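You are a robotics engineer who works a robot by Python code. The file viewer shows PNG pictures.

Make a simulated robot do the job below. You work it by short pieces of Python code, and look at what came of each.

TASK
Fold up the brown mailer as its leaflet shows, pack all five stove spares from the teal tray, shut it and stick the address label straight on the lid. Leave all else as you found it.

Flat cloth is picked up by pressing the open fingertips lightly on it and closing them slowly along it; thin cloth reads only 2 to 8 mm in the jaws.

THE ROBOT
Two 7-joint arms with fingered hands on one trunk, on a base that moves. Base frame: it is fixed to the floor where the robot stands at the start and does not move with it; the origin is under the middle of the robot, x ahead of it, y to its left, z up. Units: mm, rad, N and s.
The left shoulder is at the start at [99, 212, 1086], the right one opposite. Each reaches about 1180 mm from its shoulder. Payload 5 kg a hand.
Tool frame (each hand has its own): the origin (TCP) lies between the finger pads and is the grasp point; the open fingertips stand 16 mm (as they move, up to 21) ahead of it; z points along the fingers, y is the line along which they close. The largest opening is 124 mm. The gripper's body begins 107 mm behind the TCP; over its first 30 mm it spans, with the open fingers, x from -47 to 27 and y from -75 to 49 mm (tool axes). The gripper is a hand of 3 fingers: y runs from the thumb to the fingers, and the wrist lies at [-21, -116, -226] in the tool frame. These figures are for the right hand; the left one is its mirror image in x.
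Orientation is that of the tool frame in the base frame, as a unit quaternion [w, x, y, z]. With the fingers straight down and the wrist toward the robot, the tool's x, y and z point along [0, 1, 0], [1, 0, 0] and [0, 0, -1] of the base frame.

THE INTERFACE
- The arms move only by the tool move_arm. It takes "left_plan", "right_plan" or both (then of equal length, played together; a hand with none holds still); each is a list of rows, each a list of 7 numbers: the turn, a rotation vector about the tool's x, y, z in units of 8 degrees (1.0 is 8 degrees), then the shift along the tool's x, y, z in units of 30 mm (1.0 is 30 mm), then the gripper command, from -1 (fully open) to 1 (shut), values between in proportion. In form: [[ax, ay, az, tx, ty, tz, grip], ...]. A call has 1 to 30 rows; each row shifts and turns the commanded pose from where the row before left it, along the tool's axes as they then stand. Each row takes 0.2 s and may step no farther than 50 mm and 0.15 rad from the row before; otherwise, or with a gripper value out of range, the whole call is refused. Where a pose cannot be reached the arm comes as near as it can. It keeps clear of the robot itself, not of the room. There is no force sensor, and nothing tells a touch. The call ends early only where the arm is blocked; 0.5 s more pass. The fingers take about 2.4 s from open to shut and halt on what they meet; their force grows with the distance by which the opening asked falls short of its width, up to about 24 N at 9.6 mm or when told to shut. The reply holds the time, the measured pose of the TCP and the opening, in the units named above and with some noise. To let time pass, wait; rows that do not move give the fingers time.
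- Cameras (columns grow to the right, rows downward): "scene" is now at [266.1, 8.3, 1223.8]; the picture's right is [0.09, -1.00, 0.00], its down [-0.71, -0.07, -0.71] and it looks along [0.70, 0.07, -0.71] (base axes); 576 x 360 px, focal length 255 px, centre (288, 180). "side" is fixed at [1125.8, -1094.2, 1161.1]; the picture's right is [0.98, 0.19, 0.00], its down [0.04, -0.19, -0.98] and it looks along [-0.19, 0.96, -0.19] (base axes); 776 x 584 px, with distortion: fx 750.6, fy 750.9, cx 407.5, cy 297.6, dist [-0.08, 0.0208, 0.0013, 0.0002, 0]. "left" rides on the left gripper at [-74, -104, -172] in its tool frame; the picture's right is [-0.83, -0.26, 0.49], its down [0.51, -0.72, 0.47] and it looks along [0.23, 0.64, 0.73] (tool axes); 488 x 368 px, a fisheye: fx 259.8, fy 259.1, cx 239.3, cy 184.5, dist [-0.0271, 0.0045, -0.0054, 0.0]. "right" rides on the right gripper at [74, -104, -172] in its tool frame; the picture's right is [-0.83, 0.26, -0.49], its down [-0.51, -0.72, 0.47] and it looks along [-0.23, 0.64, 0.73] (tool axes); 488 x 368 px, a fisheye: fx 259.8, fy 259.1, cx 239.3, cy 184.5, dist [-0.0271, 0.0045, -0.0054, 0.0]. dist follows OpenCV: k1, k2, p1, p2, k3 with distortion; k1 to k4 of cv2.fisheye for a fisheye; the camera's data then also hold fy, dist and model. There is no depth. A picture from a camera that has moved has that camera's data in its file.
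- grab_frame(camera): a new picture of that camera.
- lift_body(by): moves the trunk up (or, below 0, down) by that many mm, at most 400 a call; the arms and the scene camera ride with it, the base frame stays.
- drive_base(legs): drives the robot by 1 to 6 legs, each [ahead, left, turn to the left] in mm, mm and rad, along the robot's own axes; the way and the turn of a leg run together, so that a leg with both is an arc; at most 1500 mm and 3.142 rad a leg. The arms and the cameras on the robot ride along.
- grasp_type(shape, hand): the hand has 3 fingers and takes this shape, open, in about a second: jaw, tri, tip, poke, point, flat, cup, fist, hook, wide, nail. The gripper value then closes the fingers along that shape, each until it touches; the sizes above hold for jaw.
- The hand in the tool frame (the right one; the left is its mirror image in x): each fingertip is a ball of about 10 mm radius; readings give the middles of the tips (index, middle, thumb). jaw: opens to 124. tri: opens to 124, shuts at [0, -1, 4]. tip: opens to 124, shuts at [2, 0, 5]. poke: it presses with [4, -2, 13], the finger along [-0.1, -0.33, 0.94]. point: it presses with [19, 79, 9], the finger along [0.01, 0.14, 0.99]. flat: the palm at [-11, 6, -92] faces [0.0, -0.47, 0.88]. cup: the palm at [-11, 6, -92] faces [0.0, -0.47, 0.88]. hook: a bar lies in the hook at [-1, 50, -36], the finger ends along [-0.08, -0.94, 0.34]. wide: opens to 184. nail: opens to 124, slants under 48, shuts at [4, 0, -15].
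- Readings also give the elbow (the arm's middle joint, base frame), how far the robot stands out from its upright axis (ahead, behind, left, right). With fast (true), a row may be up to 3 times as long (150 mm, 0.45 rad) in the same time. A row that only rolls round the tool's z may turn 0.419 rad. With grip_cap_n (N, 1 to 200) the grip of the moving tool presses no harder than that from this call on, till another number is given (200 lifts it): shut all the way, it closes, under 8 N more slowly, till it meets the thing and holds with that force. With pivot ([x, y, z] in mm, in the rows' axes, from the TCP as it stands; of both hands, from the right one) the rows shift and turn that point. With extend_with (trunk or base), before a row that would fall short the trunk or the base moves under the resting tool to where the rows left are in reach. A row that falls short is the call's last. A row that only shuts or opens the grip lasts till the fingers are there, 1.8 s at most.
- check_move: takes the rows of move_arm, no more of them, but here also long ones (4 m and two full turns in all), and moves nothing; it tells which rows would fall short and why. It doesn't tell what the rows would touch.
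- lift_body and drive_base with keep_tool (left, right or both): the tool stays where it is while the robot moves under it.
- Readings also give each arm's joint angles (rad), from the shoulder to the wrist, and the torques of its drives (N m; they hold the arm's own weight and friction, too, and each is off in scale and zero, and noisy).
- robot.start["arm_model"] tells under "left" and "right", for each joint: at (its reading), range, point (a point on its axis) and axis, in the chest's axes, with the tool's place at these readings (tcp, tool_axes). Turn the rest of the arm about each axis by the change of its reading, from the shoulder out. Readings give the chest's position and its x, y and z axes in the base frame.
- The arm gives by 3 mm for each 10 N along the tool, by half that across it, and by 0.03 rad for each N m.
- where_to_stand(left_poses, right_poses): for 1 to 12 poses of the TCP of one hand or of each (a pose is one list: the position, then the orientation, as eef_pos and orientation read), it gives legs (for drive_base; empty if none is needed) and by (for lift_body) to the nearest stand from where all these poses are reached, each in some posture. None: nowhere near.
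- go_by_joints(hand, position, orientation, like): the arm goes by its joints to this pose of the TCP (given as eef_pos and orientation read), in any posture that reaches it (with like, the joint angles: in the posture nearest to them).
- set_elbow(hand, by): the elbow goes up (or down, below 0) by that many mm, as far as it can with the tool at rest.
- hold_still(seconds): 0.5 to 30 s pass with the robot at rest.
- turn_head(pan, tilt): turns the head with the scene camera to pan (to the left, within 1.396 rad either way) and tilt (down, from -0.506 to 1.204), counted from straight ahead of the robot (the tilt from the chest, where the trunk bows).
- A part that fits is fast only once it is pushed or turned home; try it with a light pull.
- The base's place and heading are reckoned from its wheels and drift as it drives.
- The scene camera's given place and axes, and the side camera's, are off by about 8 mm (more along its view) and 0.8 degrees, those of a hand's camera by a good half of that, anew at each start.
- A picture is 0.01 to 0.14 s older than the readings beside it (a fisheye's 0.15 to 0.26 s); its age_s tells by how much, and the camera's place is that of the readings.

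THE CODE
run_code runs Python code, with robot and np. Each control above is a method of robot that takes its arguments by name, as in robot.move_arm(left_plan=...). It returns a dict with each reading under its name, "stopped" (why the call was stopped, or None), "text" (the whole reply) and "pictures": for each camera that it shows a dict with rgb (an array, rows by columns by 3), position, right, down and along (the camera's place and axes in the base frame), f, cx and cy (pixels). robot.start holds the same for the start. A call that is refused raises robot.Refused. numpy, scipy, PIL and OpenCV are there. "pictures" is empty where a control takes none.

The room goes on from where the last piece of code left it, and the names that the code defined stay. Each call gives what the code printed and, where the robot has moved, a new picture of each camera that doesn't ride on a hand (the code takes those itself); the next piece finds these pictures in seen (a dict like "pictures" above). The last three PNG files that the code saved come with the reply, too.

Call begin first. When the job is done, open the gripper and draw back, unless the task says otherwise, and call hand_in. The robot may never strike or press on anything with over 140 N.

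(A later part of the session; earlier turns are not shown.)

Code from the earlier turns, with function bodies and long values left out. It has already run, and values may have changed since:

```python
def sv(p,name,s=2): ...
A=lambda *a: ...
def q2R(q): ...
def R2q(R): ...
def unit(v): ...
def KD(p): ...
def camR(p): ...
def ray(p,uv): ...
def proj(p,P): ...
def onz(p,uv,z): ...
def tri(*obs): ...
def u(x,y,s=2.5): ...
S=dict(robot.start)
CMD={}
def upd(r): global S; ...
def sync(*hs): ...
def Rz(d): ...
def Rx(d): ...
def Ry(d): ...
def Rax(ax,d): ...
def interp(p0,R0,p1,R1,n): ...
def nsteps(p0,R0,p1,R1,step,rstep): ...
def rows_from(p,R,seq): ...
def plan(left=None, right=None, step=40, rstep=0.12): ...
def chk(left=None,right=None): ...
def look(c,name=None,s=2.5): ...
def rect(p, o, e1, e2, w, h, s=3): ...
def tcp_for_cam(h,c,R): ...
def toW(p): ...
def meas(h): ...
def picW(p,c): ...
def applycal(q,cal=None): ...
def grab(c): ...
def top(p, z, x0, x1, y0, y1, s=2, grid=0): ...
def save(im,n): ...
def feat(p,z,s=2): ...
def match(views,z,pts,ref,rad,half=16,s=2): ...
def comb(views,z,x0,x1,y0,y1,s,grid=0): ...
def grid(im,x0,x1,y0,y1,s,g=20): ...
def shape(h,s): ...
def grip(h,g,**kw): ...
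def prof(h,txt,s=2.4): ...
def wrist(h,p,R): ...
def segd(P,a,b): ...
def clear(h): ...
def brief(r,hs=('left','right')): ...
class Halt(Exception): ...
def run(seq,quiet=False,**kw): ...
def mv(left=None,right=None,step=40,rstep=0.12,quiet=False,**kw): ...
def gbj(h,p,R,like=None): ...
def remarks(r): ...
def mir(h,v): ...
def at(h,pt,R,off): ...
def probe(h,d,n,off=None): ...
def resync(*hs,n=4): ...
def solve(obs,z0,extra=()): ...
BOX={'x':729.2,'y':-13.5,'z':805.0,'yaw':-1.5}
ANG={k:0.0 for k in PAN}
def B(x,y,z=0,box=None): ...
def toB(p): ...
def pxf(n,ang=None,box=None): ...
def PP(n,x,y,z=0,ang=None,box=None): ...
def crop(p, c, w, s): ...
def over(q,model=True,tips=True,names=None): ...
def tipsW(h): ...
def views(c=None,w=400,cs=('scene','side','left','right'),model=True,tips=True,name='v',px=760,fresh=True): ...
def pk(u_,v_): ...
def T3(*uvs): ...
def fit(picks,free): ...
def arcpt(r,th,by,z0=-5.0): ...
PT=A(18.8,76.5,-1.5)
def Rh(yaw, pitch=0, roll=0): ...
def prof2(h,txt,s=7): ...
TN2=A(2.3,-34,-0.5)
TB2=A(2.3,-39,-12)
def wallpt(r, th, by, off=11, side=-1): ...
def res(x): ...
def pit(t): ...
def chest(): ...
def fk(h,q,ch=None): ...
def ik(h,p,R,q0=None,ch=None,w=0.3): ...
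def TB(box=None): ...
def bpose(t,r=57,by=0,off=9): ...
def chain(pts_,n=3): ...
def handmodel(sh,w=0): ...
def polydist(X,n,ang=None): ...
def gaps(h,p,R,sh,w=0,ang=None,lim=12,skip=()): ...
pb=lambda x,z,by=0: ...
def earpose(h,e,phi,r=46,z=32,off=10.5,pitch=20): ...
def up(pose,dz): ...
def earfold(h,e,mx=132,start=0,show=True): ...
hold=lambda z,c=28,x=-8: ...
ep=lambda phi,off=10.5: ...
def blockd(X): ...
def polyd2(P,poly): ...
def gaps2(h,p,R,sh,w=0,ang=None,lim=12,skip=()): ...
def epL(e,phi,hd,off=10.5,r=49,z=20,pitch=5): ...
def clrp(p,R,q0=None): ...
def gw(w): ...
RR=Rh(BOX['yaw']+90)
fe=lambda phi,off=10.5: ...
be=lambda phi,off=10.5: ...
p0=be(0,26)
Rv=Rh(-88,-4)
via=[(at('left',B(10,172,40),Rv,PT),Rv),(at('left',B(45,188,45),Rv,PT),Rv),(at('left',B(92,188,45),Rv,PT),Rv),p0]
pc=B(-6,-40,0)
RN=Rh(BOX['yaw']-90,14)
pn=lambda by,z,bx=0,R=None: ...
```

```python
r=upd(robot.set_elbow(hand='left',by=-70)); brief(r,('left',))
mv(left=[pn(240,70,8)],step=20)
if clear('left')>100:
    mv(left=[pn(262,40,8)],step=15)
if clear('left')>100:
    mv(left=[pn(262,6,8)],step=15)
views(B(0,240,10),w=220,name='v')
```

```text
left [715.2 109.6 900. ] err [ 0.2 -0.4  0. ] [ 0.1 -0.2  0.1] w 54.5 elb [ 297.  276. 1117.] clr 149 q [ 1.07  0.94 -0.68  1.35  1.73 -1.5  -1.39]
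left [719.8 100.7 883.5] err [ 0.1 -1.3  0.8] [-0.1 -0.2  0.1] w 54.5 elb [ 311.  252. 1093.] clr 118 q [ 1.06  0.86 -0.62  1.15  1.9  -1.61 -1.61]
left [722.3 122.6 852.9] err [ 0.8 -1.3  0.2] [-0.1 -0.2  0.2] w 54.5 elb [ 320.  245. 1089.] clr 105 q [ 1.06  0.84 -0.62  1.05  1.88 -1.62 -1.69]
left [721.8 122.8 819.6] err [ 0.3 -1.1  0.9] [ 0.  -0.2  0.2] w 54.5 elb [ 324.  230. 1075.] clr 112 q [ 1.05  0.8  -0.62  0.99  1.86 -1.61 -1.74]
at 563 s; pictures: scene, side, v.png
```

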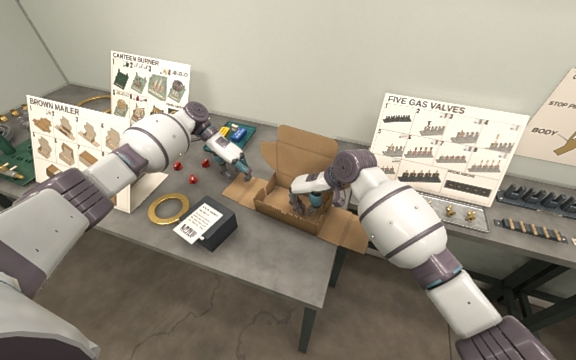

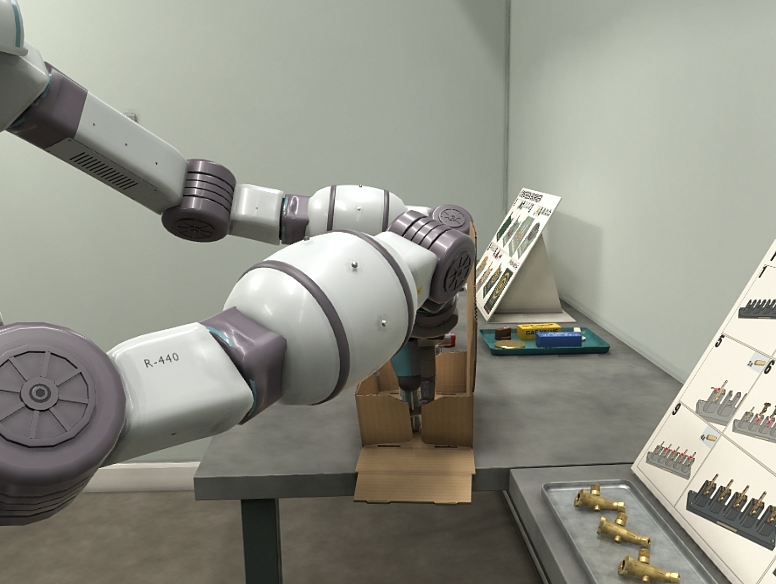

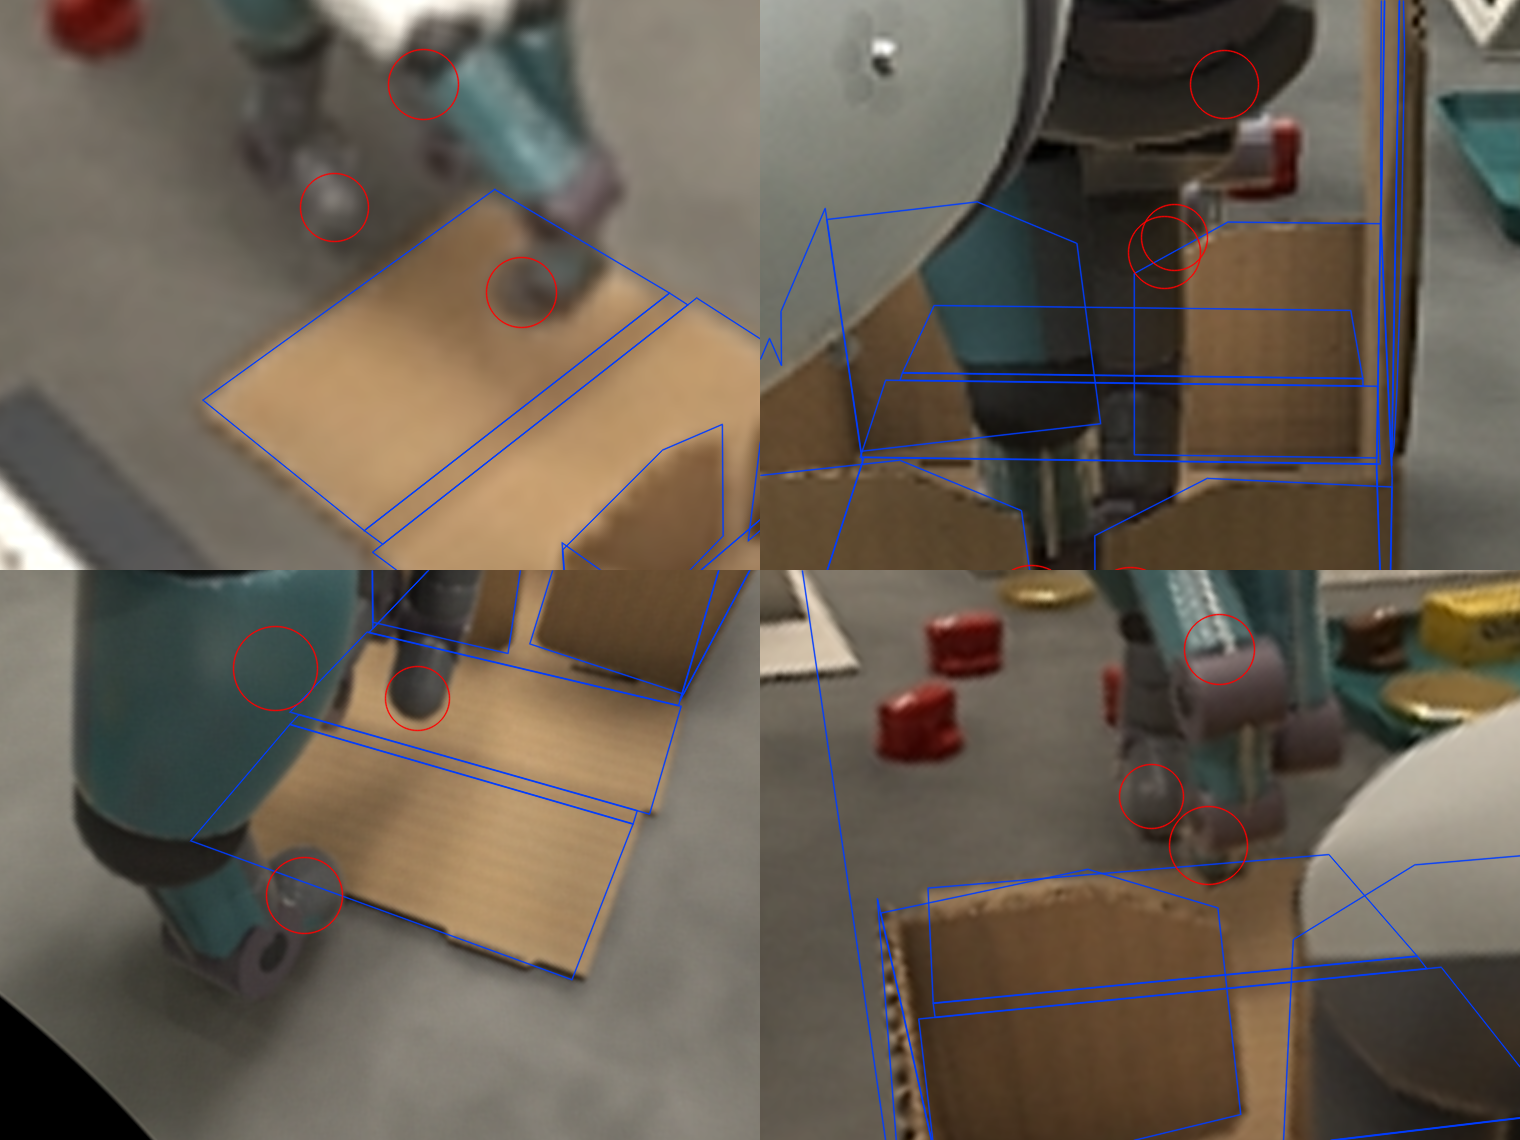

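```python
mv(left=[pn(262,0,4)],step=6,quiet=True)
probe('left',(0,0,-1.5),3,TN2)
dirL=B(0,-1,0)-B(0,0,0)
mv(left=[pn(256,-4.5,4)],step=3,quiet=True)
probe('left',dirL*2,4,TN2)
print(toB(CMD['left'][0]+CMD['left'][1]@mir('left',TN2)))
views(B(0,240,10),w=220,name='v',cs=('scene','left'))
```

```text
[718.  157.4 803.5] err [ 0.1 -1.5  0.6] tips [-2.0, 37.6, -9.4] [-1.5, -37.9, -11.6] tq [33.78, 20.62, 12.61, 7.45, 1.6, -0.42, 0.24]
[718.  157.4 802. ] err [ 0.5  0.3 -0. ] tips [-2.0, 37.6, -9.4] [-1.5, -37.9, -11.6] tq [33.35, 20.82, 12.65, 7.52, 1.64, -0.4, 0.25]
[718.  157.4 800.5] err [ 1.2 -0.5  1.5] tips [-2.0, 37.6, -9.4] [-1.9, -37.5, -11.3] tq [31.77, 20.08, 11.08, 7.62, 1.37, -0.26, 0.2]
[717.4 149.5 800.5] err [ 1.4 -0.2  1.1] tips [-2.0, 37.6, -9.4] [-1.9, -38.5, -10.6] tq [30.94, 19.94, 12.07, 7.37, 1.34, -0.33, 0.18]
[717.2 147.5 800.5] err [ 0.6 -0.3  2. ] tips [-2.0, 37.6, -9.4] [-1.9, -38.5, -10.6] tq [31.45, 19.56, 11.07, 7.18, 1.21, -0.13, 0.25]
[717.  145.5 800.5] err [1.4 1.  1.3] tips [-2.0, 37.6, -9.4] [0.0, -39.6, -10.6] tq [30.86, 17.38, 11.69, 8.15, 1.89, -0.54, 0.16]
[716.9 143.5 800.5] err [0.1 2.2 1.6] tips [-2.0, 37.6, -9.4] [-2.6, -39.5, -11.1] tq [29.73, 14.58, 10.02, 9.0, 2.19, -0.33, 0.28]
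[  4.  248.   -4.5]
at 569 s; pictures: scene, side, v.png
```

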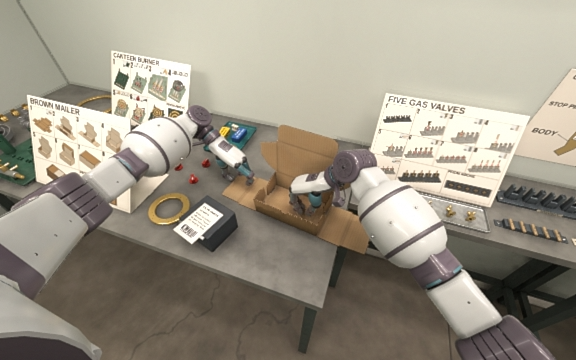

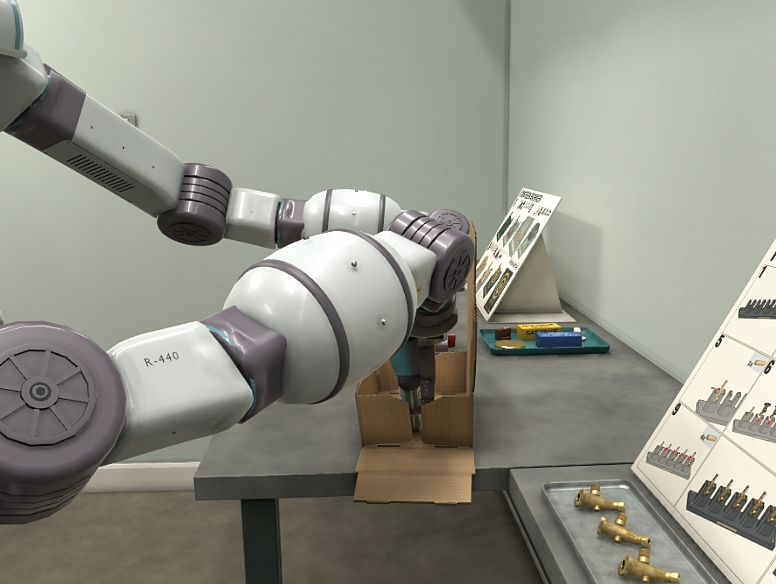

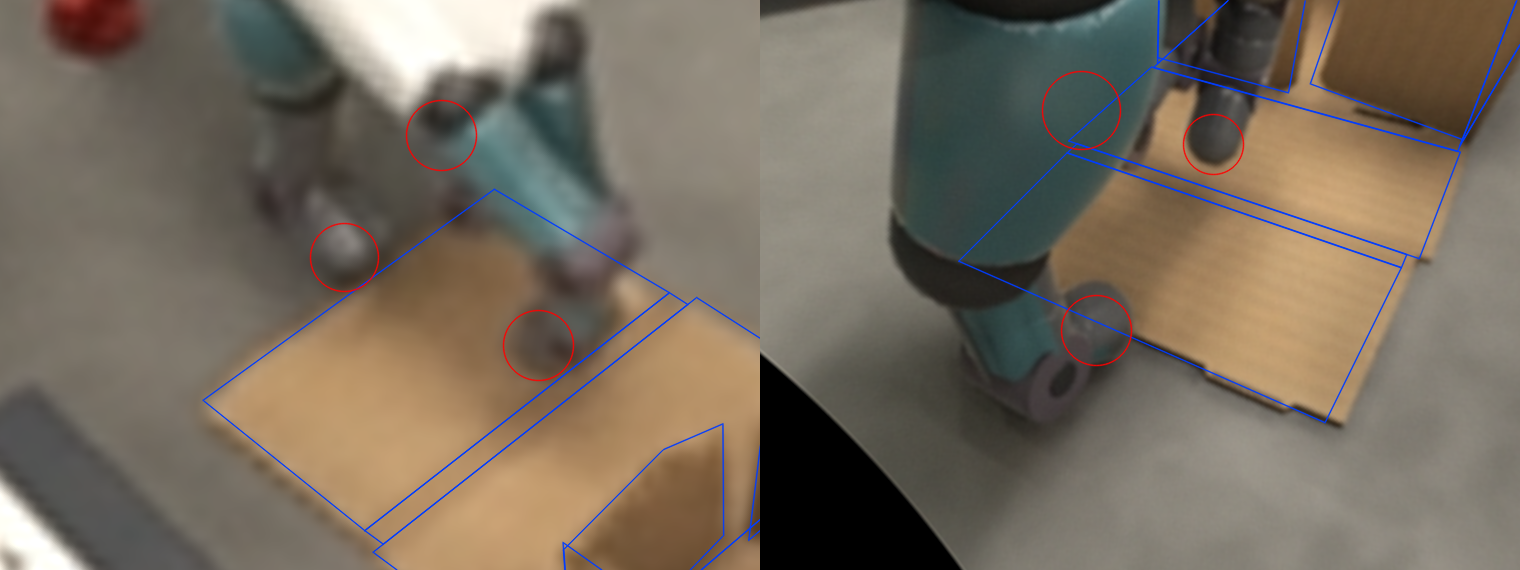

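```python
def nl(th,r=139,pitch=14):
    t=np.radians(th); R=Rh(BOX['yaw']-90,pitch)
    return pn(109+r*np.cos(t),-3.5+r*np.sin(t),4,R)
mv(left=[nl(t) for t in [1,2,3.5,5,7,9,12,15]],step=8)
print(S['left_joint torques'],S['left_fingertips'])
ANG['outL']=15
views(B(0,200,30),w=300,name='v')
```

```text
left [717.3 107.2 845.7] err [1.4 1.6 0.5] [ 0.3 -0.2  0.1] w 54.5 elb [ 311.  239. 1076.] clr 118 q [ 1.03  0.83 -0.6   1.1   1.86 -1.6  -1.66]
[32.78, 17.8, 13.13, 8.89, 2.43, -0.31, 0.26] [[-2.0, 37.6, -9.4], [13.6, -4.8, -56.4], [-2.3, -37.9, -10.6]]
at 571 s; pictures: scene, side, v.png
```

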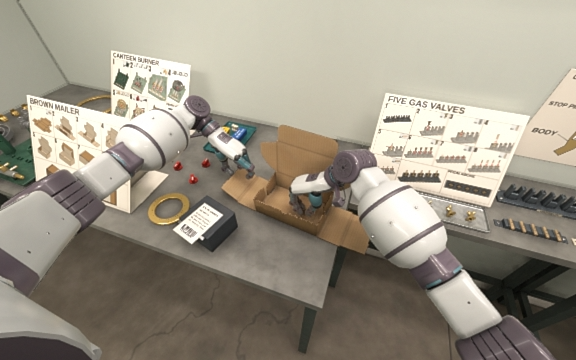

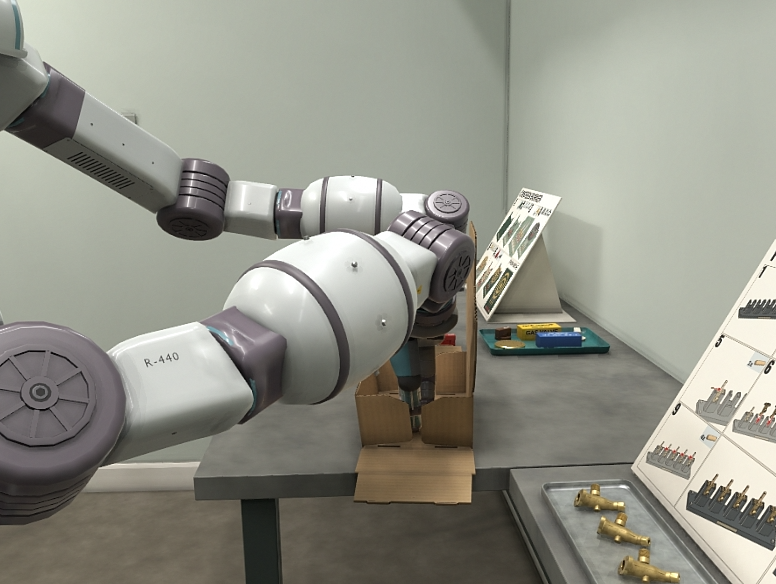

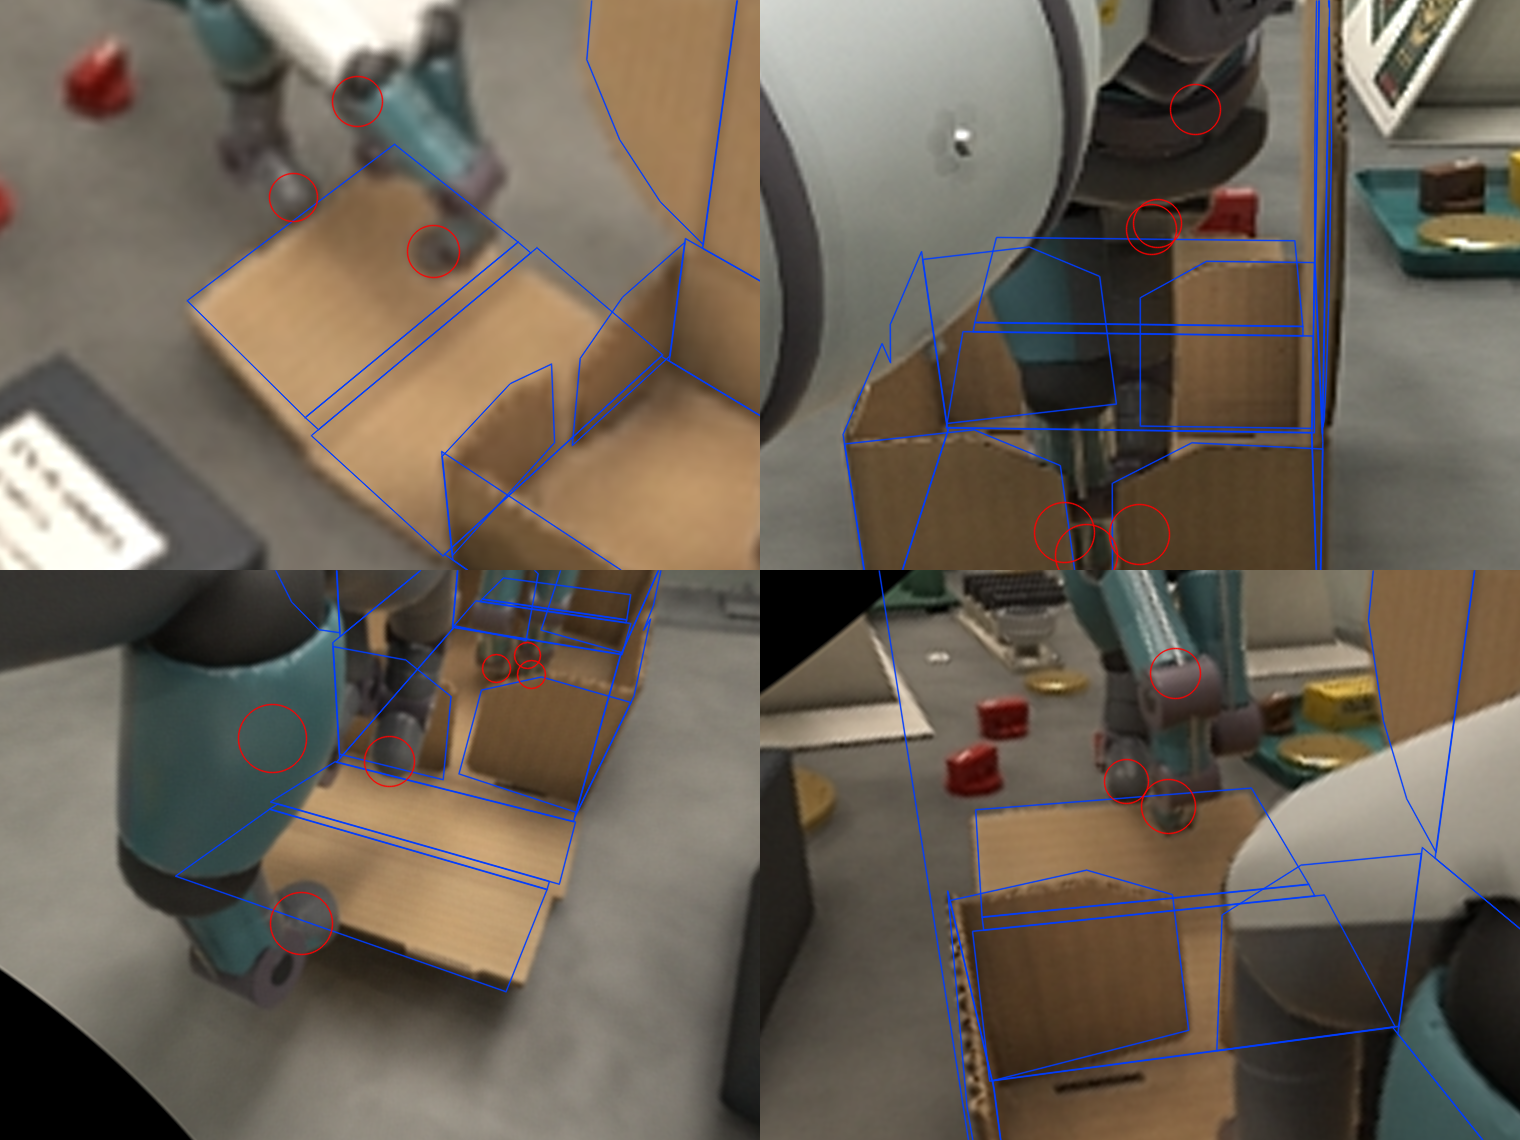

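```python
mv(left=[nl(t,np.interp(t,[15,30,50],[139,137.5,136])) for t in [19,23,27,31,35,39,43,47,50]],step=10)
print(S['left_joint torques'],S['left_fingertips'])
ANG.update(outL=42,ridL=6,inL=6)
views(B(0,160,60),w=300,name='v')
```

```text
left [713.4  57.6 913.7] err [ 1.5 -1.3  0.3] [ 0.2 -0.3  0.1] w 54.5 elb [ 307.  257. 1092.] clr 149 q [ 1.04  0.87 -0.59  1.3   1.89 -1.57 -1.48]
[30.69, 18.04, 13.78, 7.63, 1.96, -0.21, 0.21] [[-2.0, 37.6, -9.4], [13.6, -4.8, -56.4], [-1.6, -37.9, -10.6]]
at 573 s; pictures: scene, side, v.png
```

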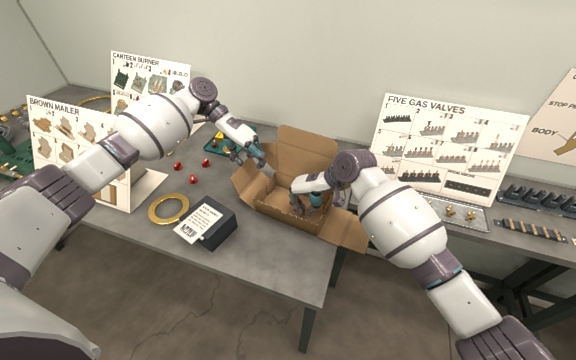

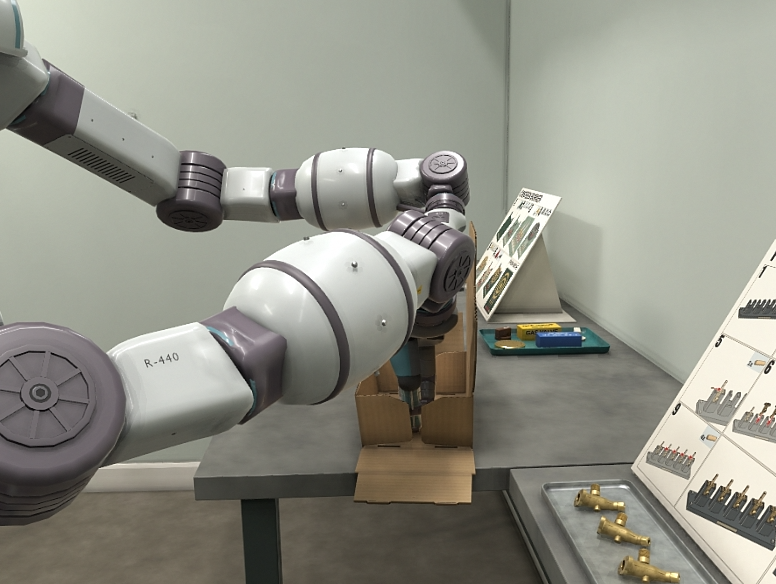

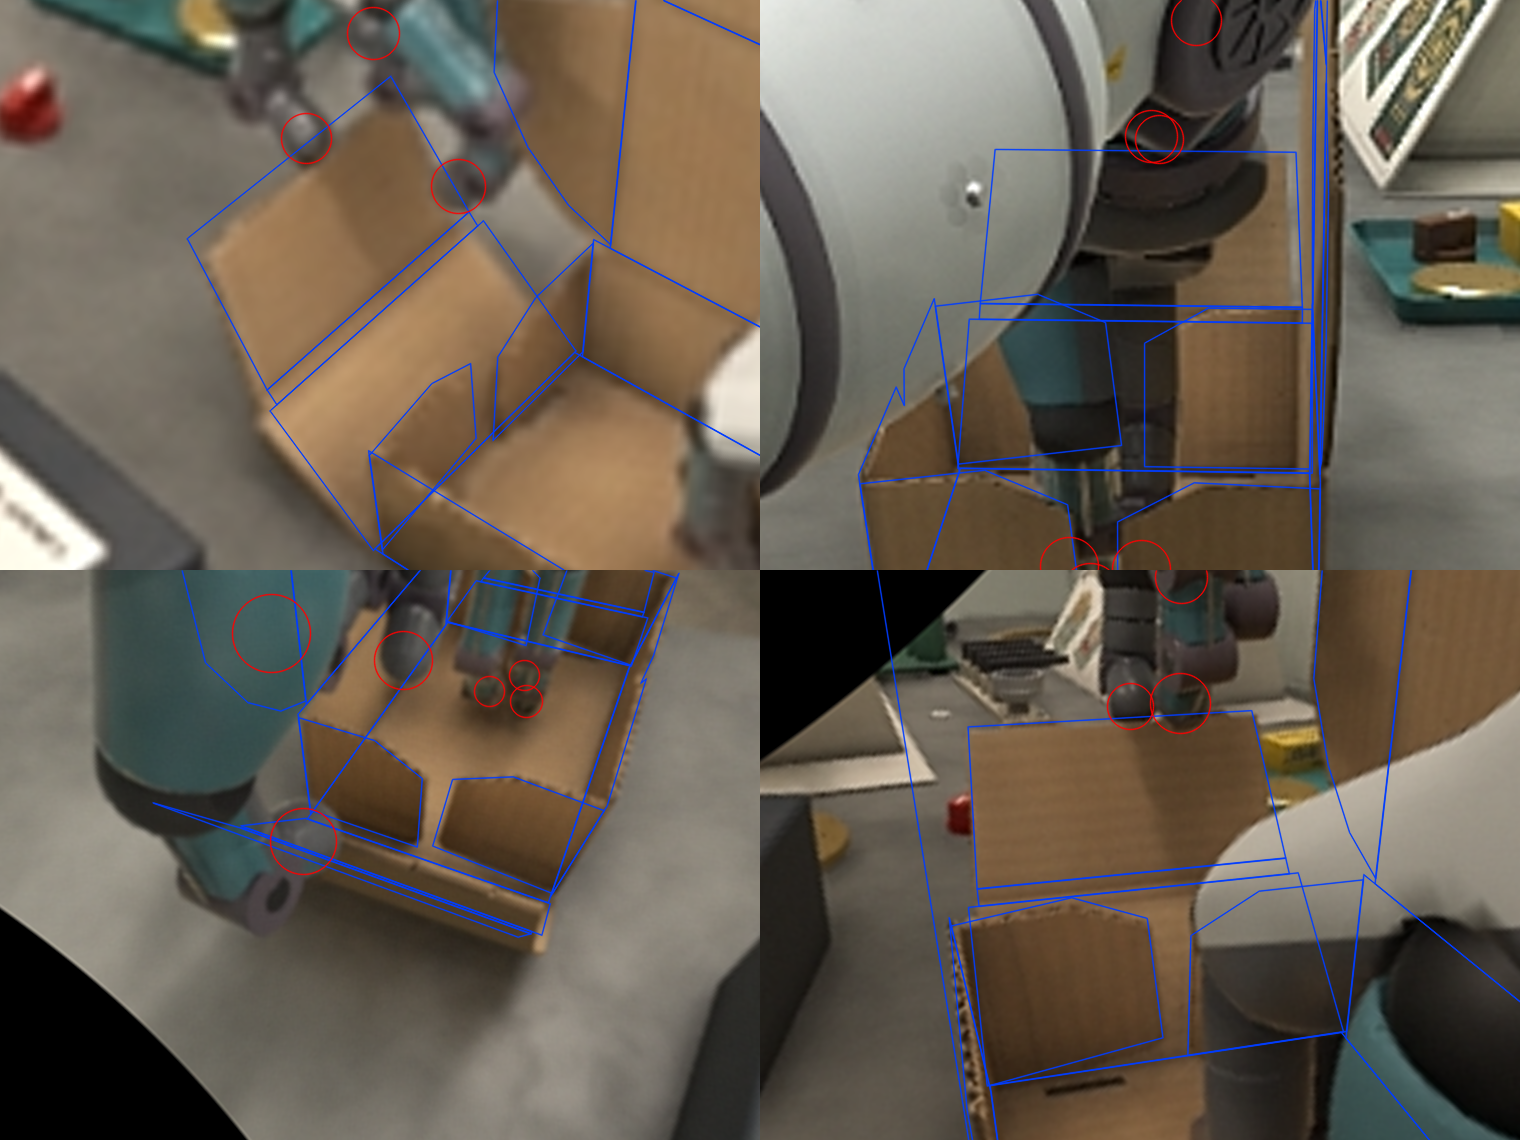

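```python
nl2=lambda t: nl(t,np.interp(t,[50,100],[136,132]),np.interp(t,[50,100],[14,42]))
for t in (70,85,100): print(t,gaps2('left',*nl2(t),'nail',lim=10,skip=('inL','ridL','outL')),clrp(*nl2(t)))
mv(left=[nl2(t) for t in [54,58,62,66,70,74,78]],step=10)
print(S['left_joint torques'],S['left_fingertips'])
ANG.update(outL=63,ridL=16,inL=16)
views(B(0,120,70),w=300,name='v')
```

```text
70 {} (154, np.float64(0.0), array([ 1.  ,  0.83, -0.53,  1.3 ,  2.04, -1.58, -1.47]))
85 {} (164, np.float64(0.0), array([ 0.97,  0.79, -0.48,  1.29,  2.13, -1.57, -1.47]))
100 {} (180, np.float64(0.0), array([ 0.92,  0.74, -0.44,  1.28,  2.22, -1.56, -1.49]))
left [707.3   1.9 948.9] err [ 0.2 -0.9  0.2] [ 0.1 -0.   0.2] w 54.5 elb [ 304.  237. 1068.] clr 159 q [ 0.99  0.82 -0.51  1.3   2.09 -1.57 -1.47]
[32.54, 18.63, 14.83, 8.65, 1.97, 0.03, 0.27] [[-2.0, 37.6, -9.4], [13.6, -4.8, -56.4], [-0.5, -39.1, -9.8]]
at 575 s; pictures: scene, side, v.png
```

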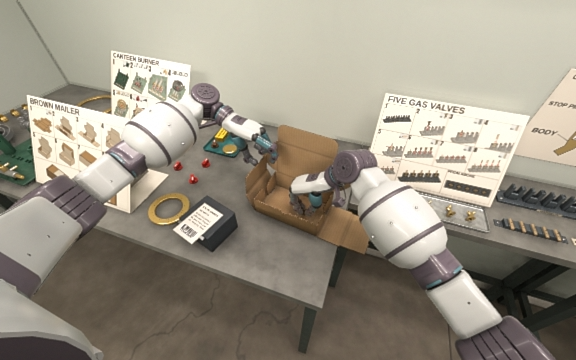

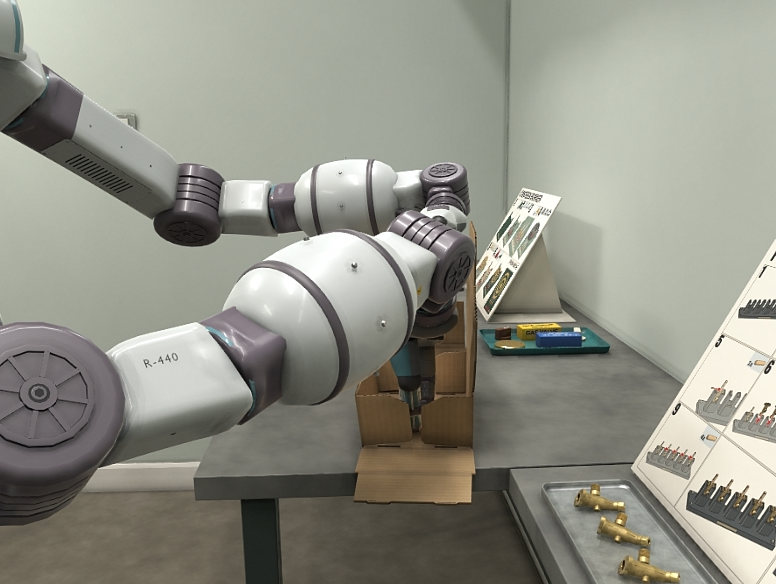

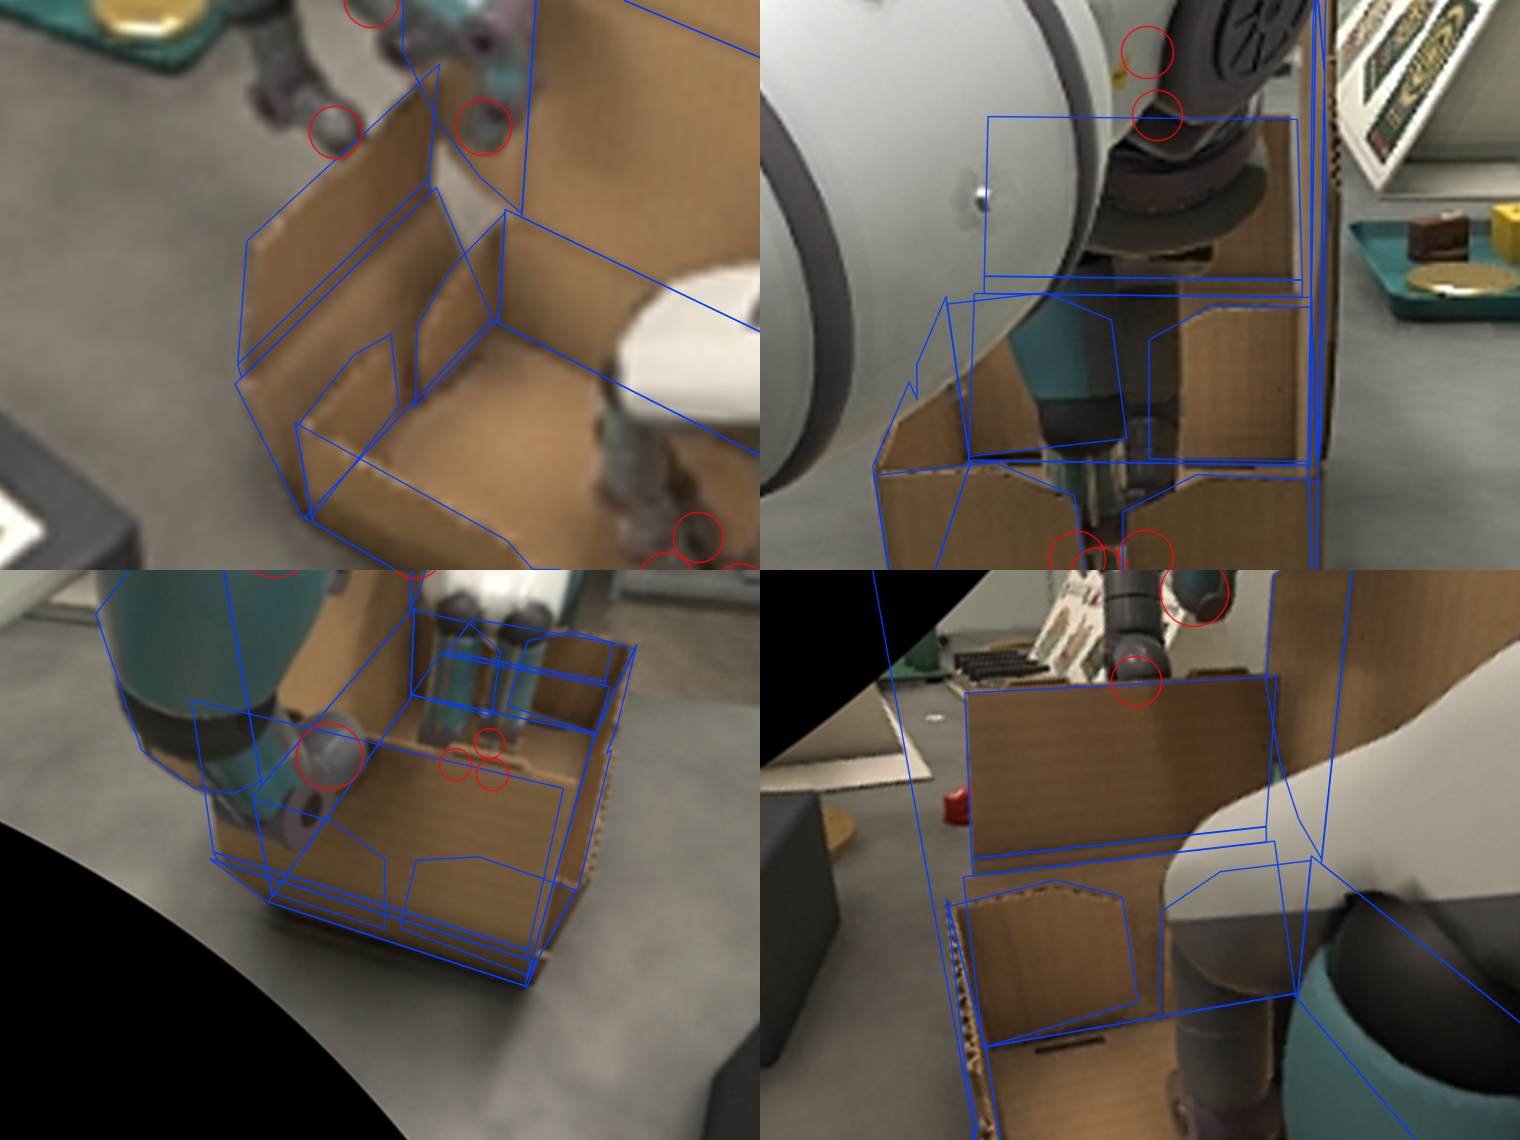

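```python
u2=lambda a: A(np.cos(np.radians(a)),np.sin(np.radians(a)))
def flap(th,b,r=67,n=0):
    # point (by,z) on the inner panel, r from its crease, n off its outer face
    return A(109,-1)+68*u2(th)+7*u2(th+b/2)+r*u2(th+b)+n*u2(th+b-90)
def nl3(th,b,pitch,r=61.2,n=1):
    y,z=flap(th,b,r,n); return pn(y,z,4,Rh(BOX['yaw']-90,pitch))
path=[(67,33,33),(71,33,35),(75,34,37),(79,36,39),(83,38,41),(86,42,43),(88,48,46),(89,56,50)]
mv(left=[nl3(*a) for a in path],step=10)
print(S['left_joint torques'],S['left_fingertips'])
ANG.update(outL=89,ridL=28,inL=28)
views(B(0,100,70),w=300,name='v0')
```

```text
left [702.8 -69.8 939.8] err [ 1.8 -1.1 -0.1] [ 0.4 -0.3  0.4] w 54.5 elb [ 302.  191. 1012.] clr 197 q [ 0.89  0.68 -0.43  1.23  2.3  -1.56 -1.55]
[31.97, 17.52, 11.66, 10.06, 1.84, 0.12, 0.22] [[-2.0, 37.6, -9.4], [13.6, -4.8, -56.4], [-0.5, -38.2, -10.9]]
at 578 s; pictures: scene, side, v0.png
```

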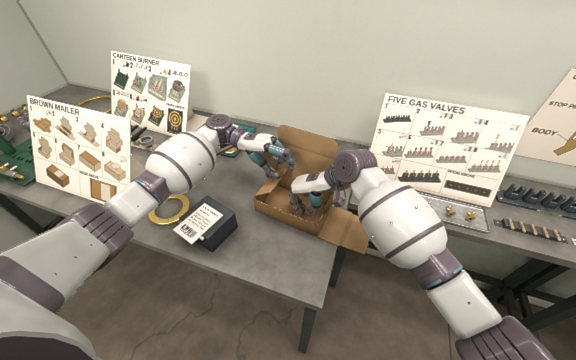

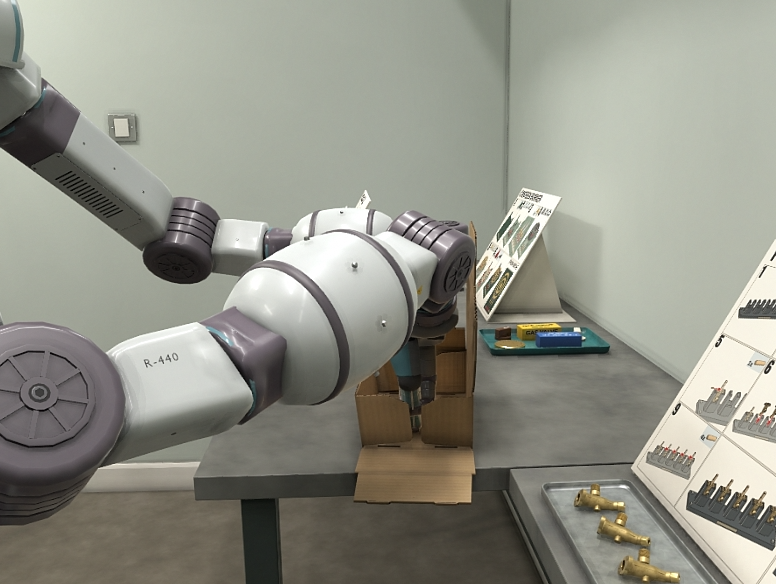

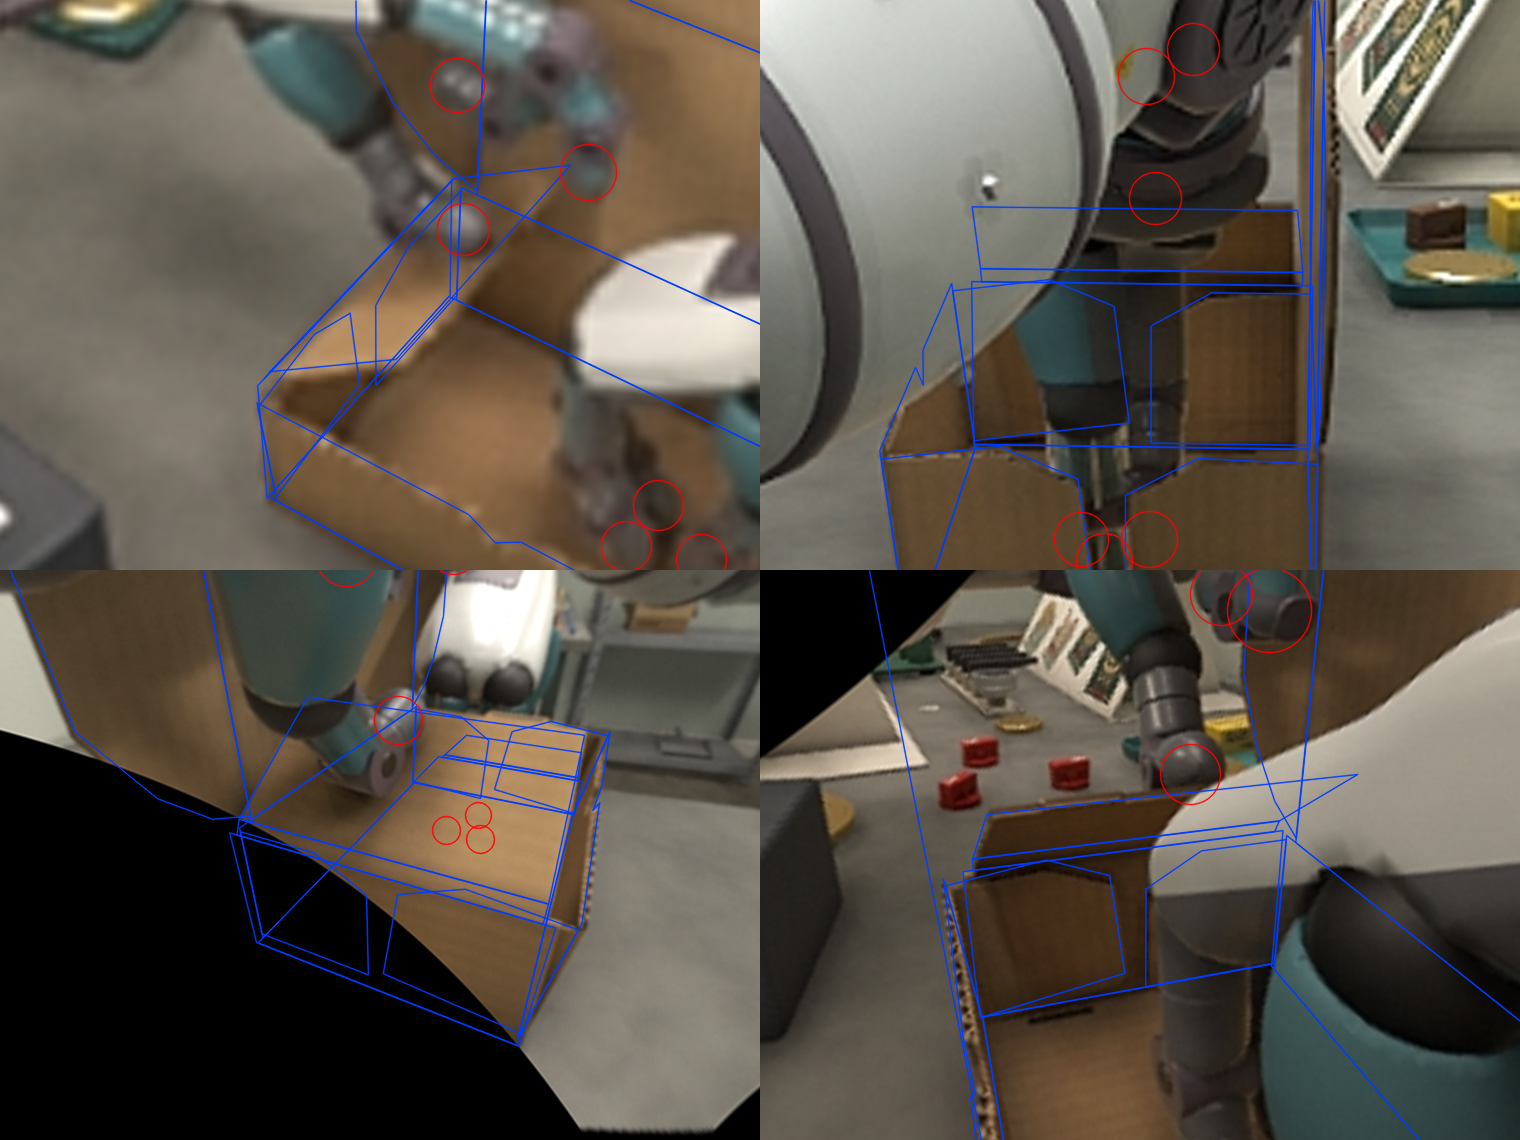

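```python
mv(left=[nl3(*a,r=63) for a in [(86,44,43),(80,38,39),(72,33,35),(64,28,30),(57,24,26),(50,20,24)]]+[nl3(50,20,24,r=72,n=22)],step=12)
ANG.update(outL=57,ridL=12,inL=12)
views(B(0,120,70),w=300,name='v')
```

```text
left [713.2  65.7 935.3] err [ 0.7 -0.1 -0.4] [-0.2 -0.1  0.2] w 54.5 elb [ 308.  250. 1085.] clr 123 q [ 1.03  0.85 -0.52  1.2   2.03 -1.64 -1.53]
at 581 s; pictures: scene, side, v.png
```

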